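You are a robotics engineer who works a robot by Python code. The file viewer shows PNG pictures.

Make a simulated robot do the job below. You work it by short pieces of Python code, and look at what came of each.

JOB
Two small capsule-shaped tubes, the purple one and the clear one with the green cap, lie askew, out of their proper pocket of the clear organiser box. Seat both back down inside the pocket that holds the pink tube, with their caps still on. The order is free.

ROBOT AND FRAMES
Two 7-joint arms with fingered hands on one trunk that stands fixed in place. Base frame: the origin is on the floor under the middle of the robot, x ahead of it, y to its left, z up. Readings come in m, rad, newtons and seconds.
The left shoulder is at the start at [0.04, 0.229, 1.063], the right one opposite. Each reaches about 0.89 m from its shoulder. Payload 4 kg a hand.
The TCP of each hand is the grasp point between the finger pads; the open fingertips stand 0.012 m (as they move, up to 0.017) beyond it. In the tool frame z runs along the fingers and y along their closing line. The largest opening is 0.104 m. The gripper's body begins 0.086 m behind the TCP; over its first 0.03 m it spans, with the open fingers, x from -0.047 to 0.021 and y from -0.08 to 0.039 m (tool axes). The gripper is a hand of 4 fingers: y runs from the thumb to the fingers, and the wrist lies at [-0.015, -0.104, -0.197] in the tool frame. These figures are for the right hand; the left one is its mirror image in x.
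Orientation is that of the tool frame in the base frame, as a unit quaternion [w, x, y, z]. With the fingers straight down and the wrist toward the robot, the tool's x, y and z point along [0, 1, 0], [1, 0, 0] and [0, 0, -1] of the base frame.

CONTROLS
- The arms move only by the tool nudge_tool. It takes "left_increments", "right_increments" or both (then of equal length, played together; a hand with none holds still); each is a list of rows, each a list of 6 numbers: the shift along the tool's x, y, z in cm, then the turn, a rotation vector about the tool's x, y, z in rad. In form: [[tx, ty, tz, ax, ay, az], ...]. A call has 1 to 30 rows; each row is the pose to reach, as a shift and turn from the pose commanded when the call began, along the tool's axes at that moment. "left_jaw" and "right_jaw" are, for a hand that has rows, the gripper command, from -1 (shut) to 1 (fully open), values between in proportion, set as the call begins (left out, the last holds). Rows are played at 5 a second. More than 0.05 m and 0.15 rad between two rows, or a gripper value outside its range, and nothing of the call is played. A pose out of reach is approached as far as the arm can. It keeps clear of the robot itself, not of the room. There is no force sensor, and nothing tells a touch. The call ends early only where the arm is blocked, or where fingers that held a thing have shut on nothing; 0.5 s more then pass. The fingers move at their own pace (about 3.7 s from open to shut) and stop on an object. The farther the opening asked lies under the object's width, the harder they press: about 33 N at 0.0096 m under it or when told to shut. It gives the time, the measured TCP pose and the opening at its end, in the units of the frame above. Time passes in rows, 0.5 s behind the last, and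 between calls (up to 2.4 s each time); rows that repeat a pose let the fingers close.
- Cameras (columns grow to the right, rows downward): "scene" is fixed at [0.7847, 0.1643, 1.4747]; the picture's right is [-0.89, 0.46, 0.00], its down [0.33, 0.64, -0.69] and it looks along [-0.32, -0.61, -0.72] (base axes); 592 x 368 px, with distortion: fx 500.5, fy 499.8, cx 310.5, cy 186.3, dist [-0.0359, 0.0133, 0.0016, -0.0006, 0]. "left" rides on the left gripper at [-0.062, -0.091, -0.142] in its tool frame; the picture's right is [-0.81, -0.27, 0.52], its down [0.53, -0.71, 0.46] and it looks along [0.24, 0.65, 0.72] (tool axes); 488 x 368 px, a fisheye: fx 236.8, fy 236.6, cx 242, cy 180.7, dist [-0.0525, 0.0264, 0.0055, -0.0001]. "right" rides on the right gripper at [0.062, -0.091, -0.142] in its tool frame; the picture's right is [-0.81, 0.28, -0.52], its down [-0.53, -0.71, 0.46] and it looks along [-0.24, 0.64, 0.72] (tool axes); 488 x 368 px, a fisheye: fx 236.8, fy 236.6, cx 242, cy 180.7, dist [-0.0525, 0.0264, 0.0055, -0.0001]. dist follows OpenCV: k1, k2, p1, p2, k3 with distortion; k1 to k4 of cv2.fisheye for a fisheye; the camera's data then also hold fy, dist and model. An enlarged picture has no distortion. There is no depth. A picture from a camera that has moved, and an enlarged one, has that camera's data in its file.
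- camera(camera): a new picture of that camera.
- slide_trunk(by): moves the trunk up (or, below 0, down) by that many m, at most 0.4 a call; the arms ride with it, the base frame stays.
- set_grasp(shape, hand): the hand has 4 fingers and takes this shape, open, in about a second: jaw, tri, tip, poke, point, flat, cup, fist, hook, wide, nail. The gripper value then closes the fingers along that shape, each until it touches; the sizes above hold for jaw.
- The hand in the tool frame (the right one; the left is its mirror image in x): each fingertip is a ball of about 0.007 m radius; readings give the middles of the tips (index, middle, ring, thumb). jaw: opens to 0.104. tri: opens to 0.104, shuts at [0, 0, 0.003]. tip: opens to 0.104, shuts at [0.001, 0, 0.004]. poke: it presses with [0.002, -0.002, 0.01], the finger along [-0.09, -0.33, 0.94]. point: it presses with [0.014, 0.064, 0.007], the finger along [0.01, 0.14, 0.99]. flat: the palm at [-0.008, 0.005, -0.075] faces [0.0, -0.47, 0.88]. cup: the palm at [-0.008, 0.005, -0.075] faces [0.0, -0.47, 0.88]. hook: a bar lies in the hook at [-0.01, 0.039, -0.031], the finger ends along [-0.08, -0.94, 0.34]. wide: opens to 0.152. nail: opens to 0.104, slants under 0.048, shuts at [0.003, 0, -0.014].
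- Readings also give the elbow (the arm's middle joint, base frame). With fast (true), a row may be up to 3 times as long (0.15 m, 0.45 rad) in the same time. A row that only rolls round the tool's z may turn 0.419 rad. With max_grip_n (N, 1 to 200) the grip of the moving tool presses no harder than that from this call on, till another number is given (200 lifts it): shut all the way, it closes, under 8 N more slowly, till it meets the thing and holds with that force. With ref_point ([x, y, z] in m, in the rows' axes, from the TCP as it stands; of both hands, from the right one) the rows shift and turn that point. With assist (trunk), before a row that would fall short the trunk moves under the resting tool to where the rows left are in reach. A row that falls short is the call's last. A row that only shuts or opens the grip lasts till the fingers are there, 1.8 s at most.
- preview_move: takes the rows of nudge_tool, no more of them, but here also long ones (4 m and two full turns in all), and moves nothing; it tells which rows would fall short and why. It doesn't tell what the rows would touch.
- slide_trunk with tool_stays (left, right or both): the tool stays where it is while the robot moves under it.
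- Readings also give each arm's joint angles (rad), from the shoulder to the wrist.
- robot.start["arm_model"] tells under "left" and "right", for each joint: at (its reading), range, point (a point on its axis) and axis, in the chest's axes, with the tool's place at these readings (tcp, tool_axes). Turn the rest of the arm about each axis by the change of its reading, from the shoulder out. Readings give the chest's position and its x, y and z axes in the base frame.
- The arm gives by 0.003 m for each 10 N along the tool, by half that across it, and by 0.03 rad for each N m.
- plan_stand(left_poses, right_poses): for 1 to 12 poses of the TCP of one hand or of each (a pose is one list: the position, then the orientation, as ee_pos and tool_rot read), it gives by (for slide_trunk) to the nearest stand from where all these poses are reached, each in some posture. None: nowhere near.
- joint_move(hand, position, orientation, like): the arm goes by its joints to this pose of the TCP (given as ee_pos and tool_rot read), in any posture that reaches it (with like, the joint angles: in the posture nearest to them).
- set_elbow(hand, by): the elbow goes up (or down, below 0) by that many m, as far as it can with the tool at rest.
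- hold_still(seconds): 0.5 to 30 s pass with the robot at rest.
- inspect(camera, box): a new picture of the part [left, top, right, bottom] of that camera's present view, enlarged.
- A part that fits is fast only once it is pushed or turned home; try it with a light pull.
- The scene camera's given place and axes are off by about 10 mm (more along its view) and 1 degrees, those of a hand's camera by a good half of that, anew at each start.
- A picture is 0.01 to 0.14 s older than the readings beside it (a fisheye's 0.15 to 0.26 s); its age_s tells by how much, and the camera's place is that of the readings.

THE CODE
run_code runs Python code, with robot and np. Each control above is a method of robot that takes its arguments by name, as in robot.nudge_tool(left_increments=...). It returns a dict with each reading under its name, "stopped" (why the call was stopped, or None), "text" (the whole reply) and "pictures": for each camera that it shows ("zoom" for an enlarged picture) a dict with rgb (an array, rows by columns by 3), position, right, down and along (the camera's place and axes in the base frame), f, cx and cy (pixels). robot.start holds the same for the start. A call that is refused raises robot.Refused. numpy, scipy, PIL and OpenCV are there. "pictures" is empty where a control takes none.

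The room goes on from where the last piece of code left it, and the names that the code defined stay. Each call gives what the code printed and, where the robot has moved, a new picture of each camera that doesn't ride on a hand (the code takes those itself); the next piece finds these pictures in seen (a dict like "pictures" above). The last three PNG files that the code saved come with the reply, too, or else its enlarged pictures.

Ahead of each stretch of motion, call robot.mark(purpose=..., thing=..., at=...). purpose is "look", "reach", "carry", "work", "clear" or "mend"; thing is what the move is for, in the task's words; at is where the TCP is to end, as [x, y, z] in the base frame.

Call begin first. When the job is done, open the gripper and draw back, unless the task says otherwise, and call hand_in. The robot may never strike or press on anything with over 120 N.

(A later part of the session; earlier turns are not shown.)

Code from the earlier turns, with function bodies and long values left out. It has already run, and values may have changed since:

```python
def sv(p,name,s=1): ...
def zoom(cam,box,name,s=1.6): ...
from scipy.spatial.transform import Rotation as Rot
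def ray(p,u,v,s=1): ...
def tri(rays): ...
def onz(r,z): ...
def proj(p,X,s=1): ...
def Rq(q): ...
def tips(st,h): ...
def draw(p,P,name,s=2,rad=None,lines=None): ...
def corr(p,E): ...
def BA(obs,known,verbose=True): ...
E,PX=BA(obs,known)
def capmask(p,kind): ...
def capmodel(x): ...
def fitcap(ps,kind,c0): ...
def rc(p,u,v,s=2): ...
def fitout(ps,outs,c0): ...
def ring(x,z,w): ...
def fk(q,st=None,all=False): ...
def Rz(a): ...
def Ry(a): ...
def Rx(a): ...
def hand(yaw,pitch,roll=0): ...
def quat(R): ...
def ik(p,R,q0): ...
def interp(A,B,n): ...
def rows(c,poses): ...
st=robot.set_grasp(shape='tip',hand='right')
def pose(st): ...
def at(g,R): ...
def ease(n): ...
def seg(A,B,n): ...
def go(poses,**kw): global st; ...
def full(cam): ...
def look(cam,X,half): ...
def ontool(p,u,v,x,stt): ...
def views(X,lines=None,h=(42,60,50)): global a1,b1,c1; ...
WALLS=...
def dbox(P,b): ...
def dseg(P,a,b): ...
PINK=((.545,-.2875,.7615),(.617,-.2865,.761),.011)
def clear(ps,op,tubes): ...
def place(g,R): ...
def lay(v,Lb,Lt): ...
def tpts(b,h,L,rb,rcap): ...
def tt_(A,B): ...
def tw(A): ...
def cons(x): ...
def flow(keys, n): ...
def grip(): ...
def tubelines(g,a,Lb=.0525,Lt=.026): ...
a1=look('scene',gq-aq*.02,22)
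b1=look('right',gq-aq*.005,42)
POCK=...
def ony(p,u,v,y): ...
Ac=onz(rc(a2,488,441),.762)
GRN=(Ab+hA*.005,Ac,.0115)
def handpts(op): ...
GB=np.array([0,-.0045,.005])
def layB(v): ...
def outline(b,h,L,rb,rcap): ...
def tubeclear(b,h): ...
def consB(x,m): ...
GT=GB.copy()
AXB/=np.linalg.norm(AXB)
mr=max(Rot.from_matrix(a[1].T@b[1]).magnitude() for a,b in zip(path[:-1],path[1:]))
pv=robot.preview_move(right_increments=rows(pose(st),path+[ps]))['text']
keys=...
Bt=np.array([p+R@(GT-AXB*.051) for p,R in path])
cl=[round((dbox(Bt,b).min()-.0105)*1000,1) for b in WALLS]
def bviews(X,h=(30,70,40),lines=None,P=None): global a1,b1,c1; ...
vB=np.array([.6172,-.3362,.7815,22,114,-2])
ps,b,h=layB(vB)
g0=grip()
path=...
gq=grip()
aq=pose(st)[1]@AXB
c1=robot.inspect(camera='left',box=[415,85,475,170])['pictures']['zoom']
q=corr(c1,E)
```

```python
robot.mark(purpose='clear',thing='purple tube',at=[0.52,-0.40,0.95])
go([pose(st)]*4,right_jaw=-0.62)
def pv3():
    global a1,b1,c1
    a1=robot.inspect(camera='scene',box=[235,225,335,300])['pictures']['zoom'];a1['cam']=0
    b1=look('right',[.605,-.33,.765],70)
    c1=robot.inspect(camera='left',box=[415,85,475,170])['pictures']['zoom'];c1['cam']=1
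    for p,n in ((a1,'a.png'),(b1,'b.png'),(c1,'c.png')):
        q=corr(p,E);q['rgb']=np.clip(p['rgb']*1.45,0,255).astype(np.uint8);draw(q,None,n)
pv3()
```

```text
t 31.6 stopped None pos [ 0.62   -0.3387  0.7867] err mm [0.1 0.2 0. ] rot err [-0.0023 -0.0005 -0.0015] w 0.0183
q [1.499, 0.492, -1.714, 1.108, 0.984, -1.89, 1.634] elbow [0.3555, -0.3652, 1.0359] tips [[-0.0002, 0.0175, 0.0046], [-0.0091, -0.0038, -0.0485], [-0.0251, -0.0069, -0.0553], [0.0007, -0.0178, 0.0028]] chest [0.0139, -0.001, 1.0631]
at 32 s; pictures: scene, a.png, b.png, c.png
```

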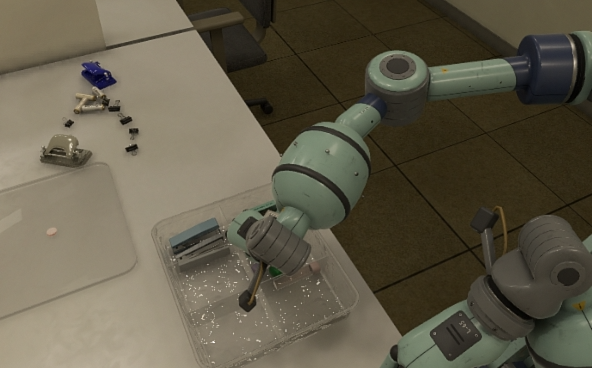

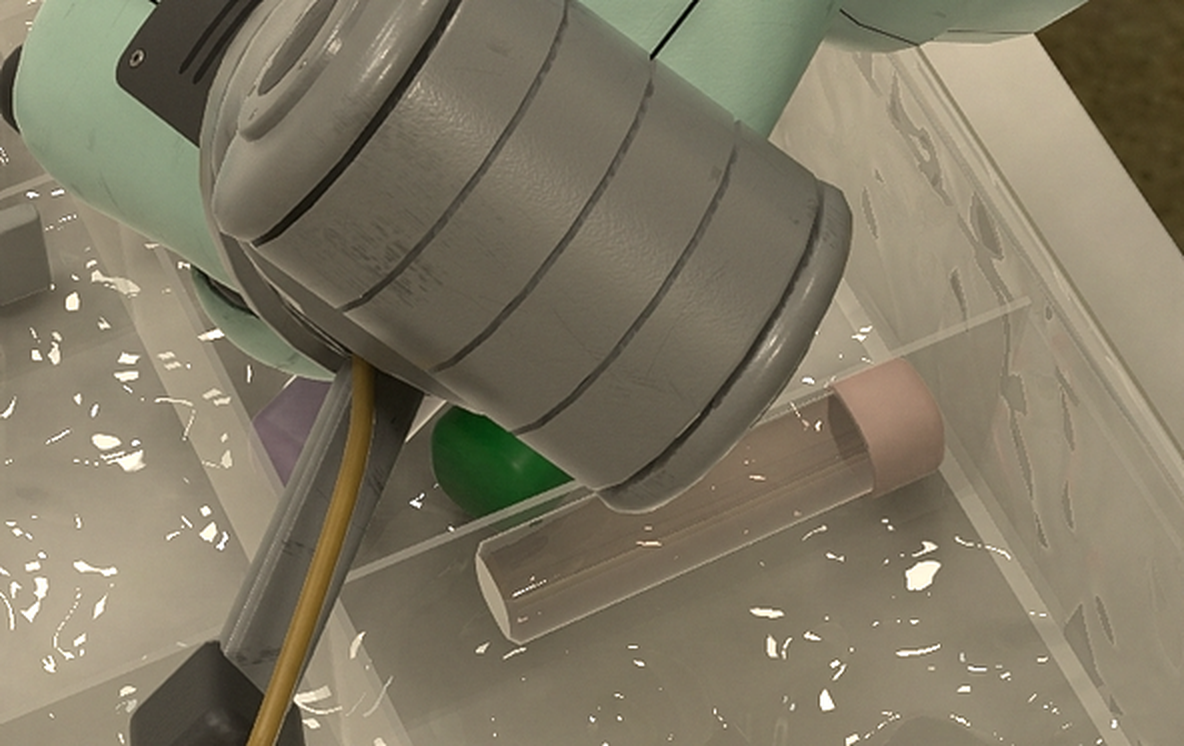

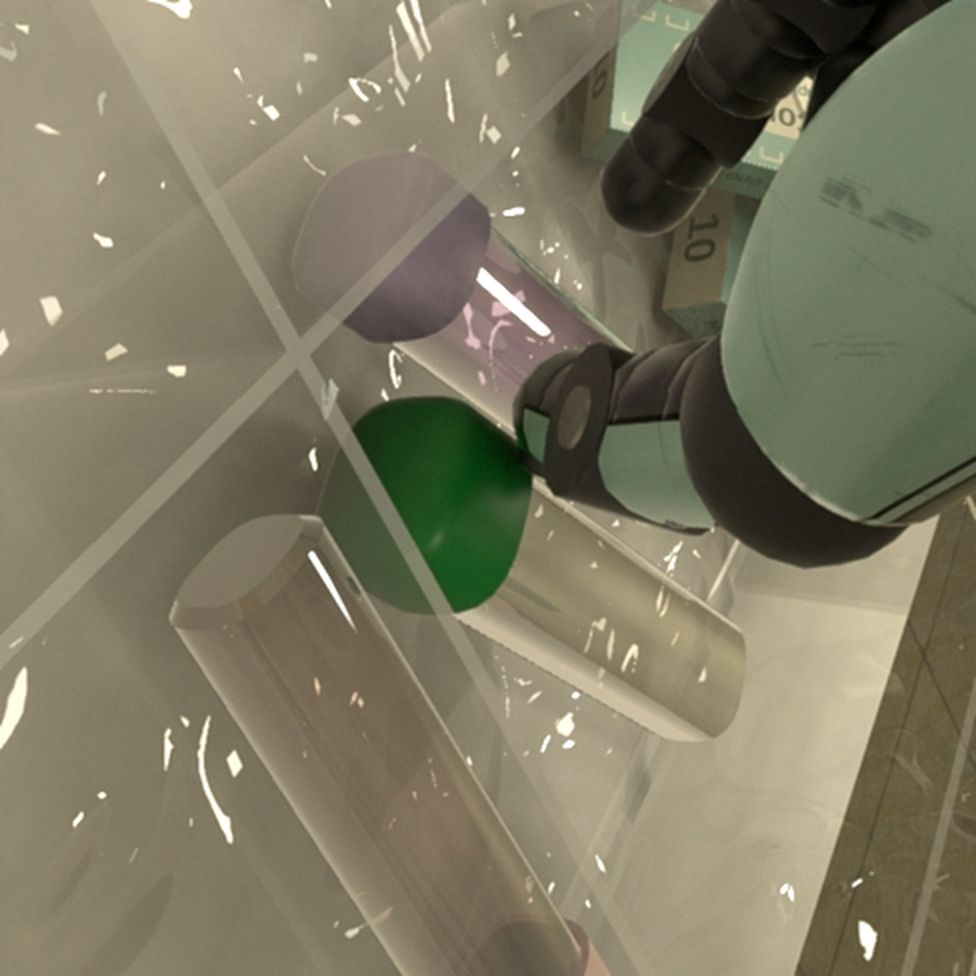

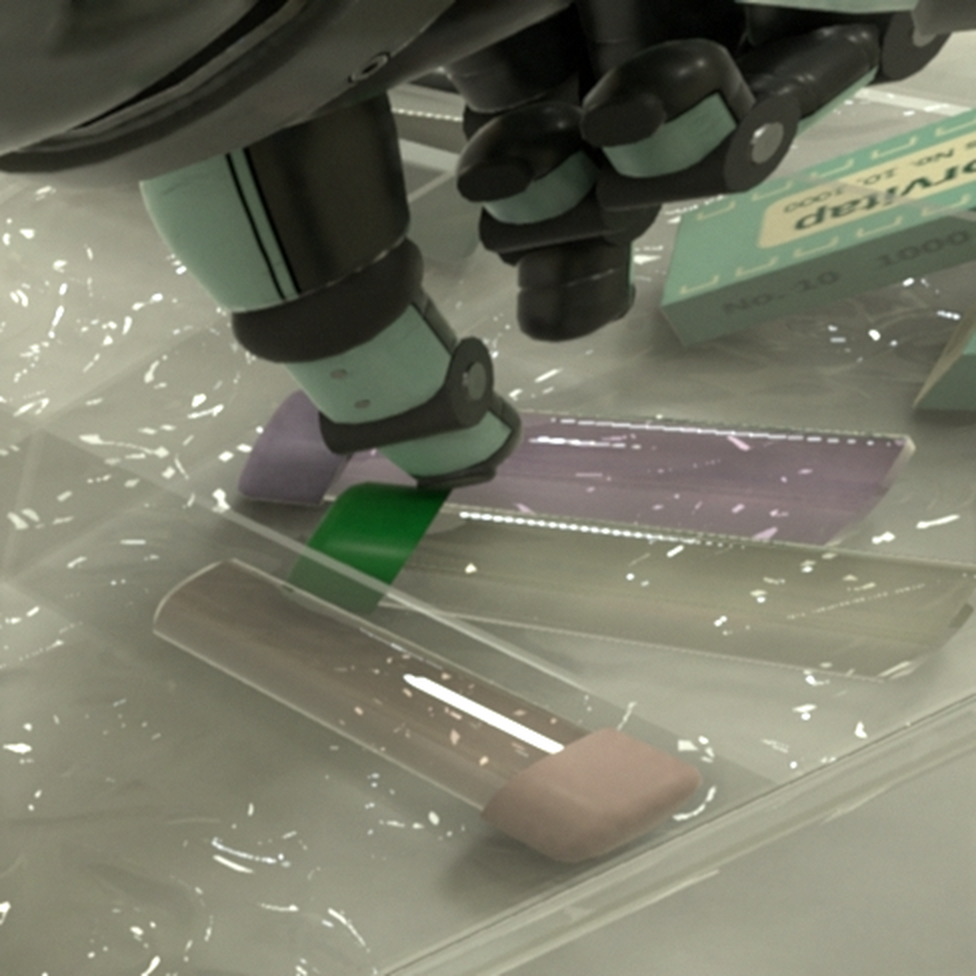

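```python
g0=grip()
keys=[(0,g0,(22,114,-2)),(1,g0+[-.001,.0015,.007],(22,114,-2)),(4,g0+[-.006,.004,.06],(23,112,-1)),(7,[.59,-.34,.892],(31,104,0)),(16,[.52,-.40,.95],(60,85,0))]
path=flow(keys,16)
print(np.min([clear(ps,.019,[PINK,GRN]) for ps in path],0))
pv=robot.preview_move(right_increments=rows(pose(st),path))['text'];print(pv)
assert 'every row' in pv
robot.mark(purpose='clear',thing='purple tube',at=[float(v) for v in path[-1][0]])
go(path[:4]);go(path[4:],right_jaw=1)
pv3()
a3=robot.inspect(camera='scene',box=[140,170,370,368])['pictures']['zoom'];sv(a3,'c.png',2)
```

```text
[21.0487  4.7525  8.9453 65.499  23.4862  7.314 ]
every row is in reach
right fingertips at the last pose, as now bent (base frame): [[0.54, -0.412, 0.951], [0.515, -0.413, 1.002], [0.504, -0.426, 1.009], [0.509, -0.395, 0.952]]
t 33.3 stopped None pos [ 0.6147 -0.3341  0.8452] err mm [ 0.7444  0.6851 -1.4733] rot err [0.0001 0.0056 0.0015] w 0.0183
q [1.611, 0.548, -1.716, 1.222, 1.052, -1.946, 1.628] elbow [0.3514, -0.3799, 1.0716] tips [[-0.0002, 0.0175, 0.0046], [-0.0088, -0.004, -0.0472], [-0.0251, -0.0069, -0.0553], [0.0007, -0.0178, 0.0028]] chest [0.0138, -0.001, 1.0631]
t 36.3 stopped None pos [ 0.5223 -0.4058  0.9527] err mm [-1.3792 -3.1726 -2.281 ] rot err [ 0.0033 -0.001   0.0011] w 0.1021
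q [1.892, 1.342, -1.653, 2.028, 1.154, -1.428, 1.241] elbow [0.1443, -0.5553, 1.0931] tips [[0.0, 0.0562, 0.0024], [-0.0088, -0.004, -0.0472], [-0.0251, -0.0069, -0.0553], [-0.0005, -0.0599, 0.0005]] chest [0.0139, -0.0008, 1.0634]
at 36 s; pictures: scene, a.png, b.png, c.png
```

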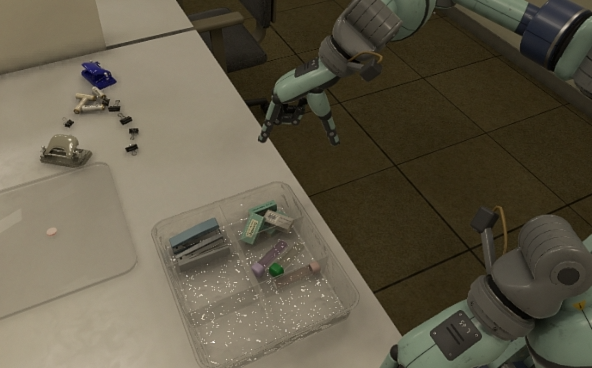

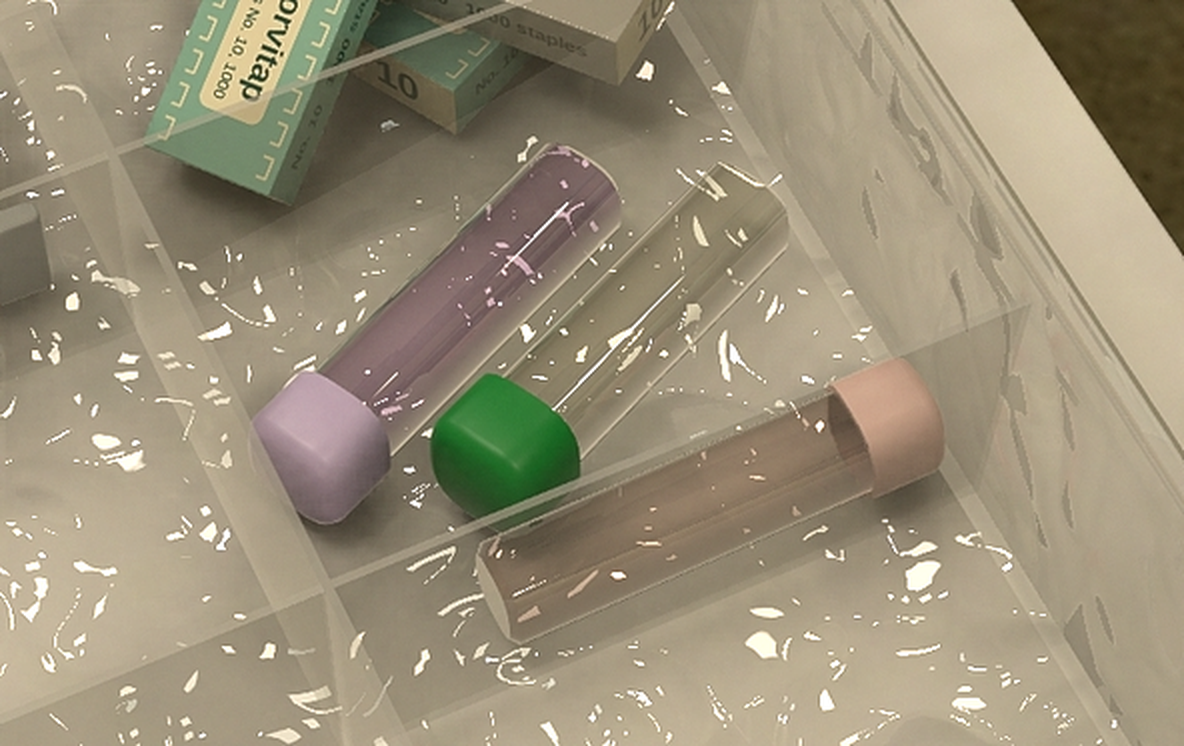

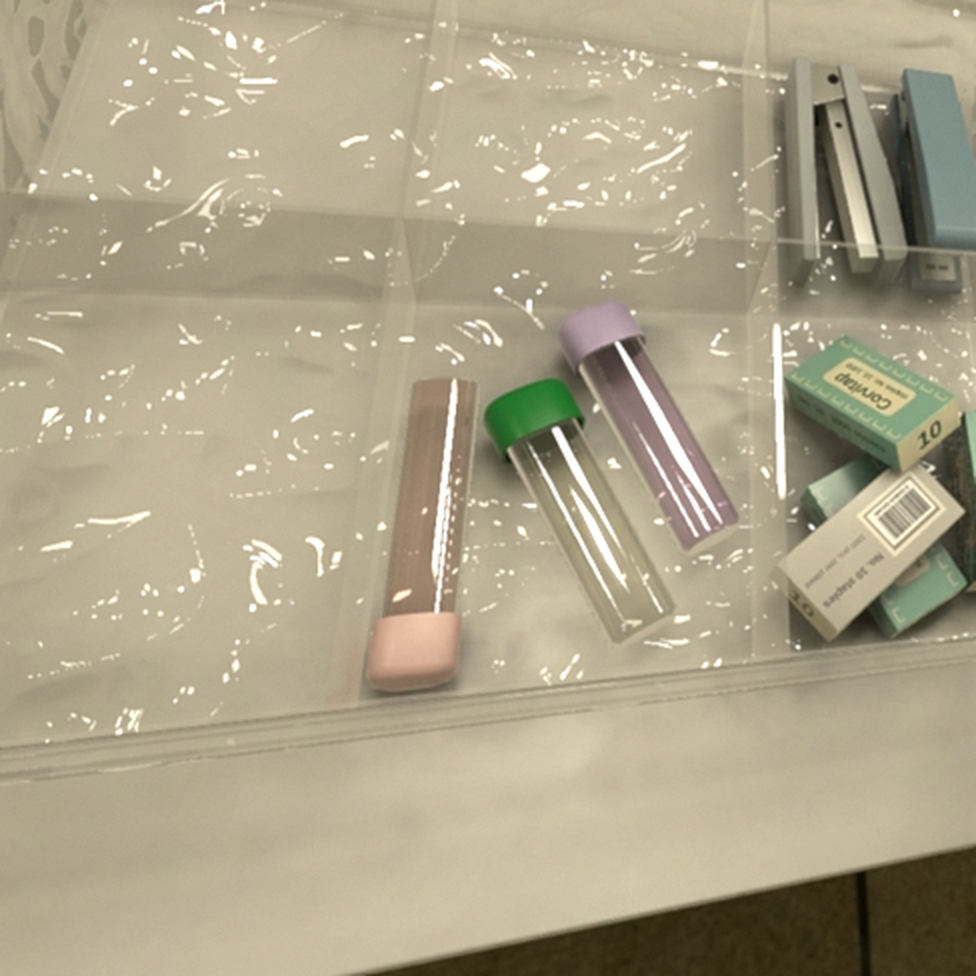

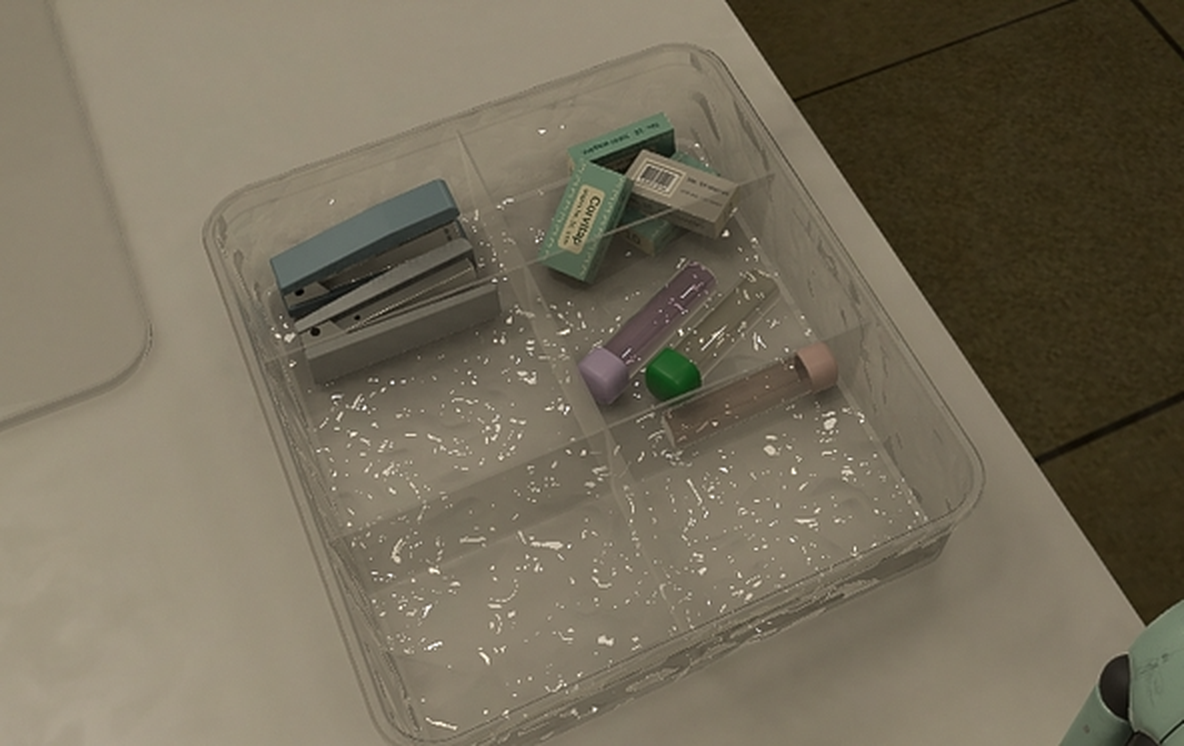

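```python
for n,s_,r_ in [('purple cap',(320,447),(601,338)),('purple foot',(588,186),(712,535)),('green cap',(505,454),(535,420)),('green foot',(755,206),(646,622)),('pink cap',(886,428),(414,651)),('pink foot',(497,590),(444,384))]:
    print(n,tri([rc(a1,*s_),rc(b1,*r_)]))
```

```text
purple cap (array([ 0.6375, -0.3246,  0.7626]), [1.0, 1.0])
purple foot (array([ 0.5723, -0.3571,  0.7617]), [0.6, 0.6])
green cap (array([ 0.6096, -0.3085,  0.7637]), [1.0, 1.0])
green foot (array([ 0.5477, -0.3394,  0.7628]), [0.1, 0.1])
pink cap (array([ 0.547 , -0.2859,  0.7614]), [1.3, 1.3])
pink foot (array([ 0.6216, -0.2848,  0.7623]), [1.0, 1.0])
at 36 s; pictures: none, as the robot has not moved
```

Request:
hand_in()

```text
Handed in.
```

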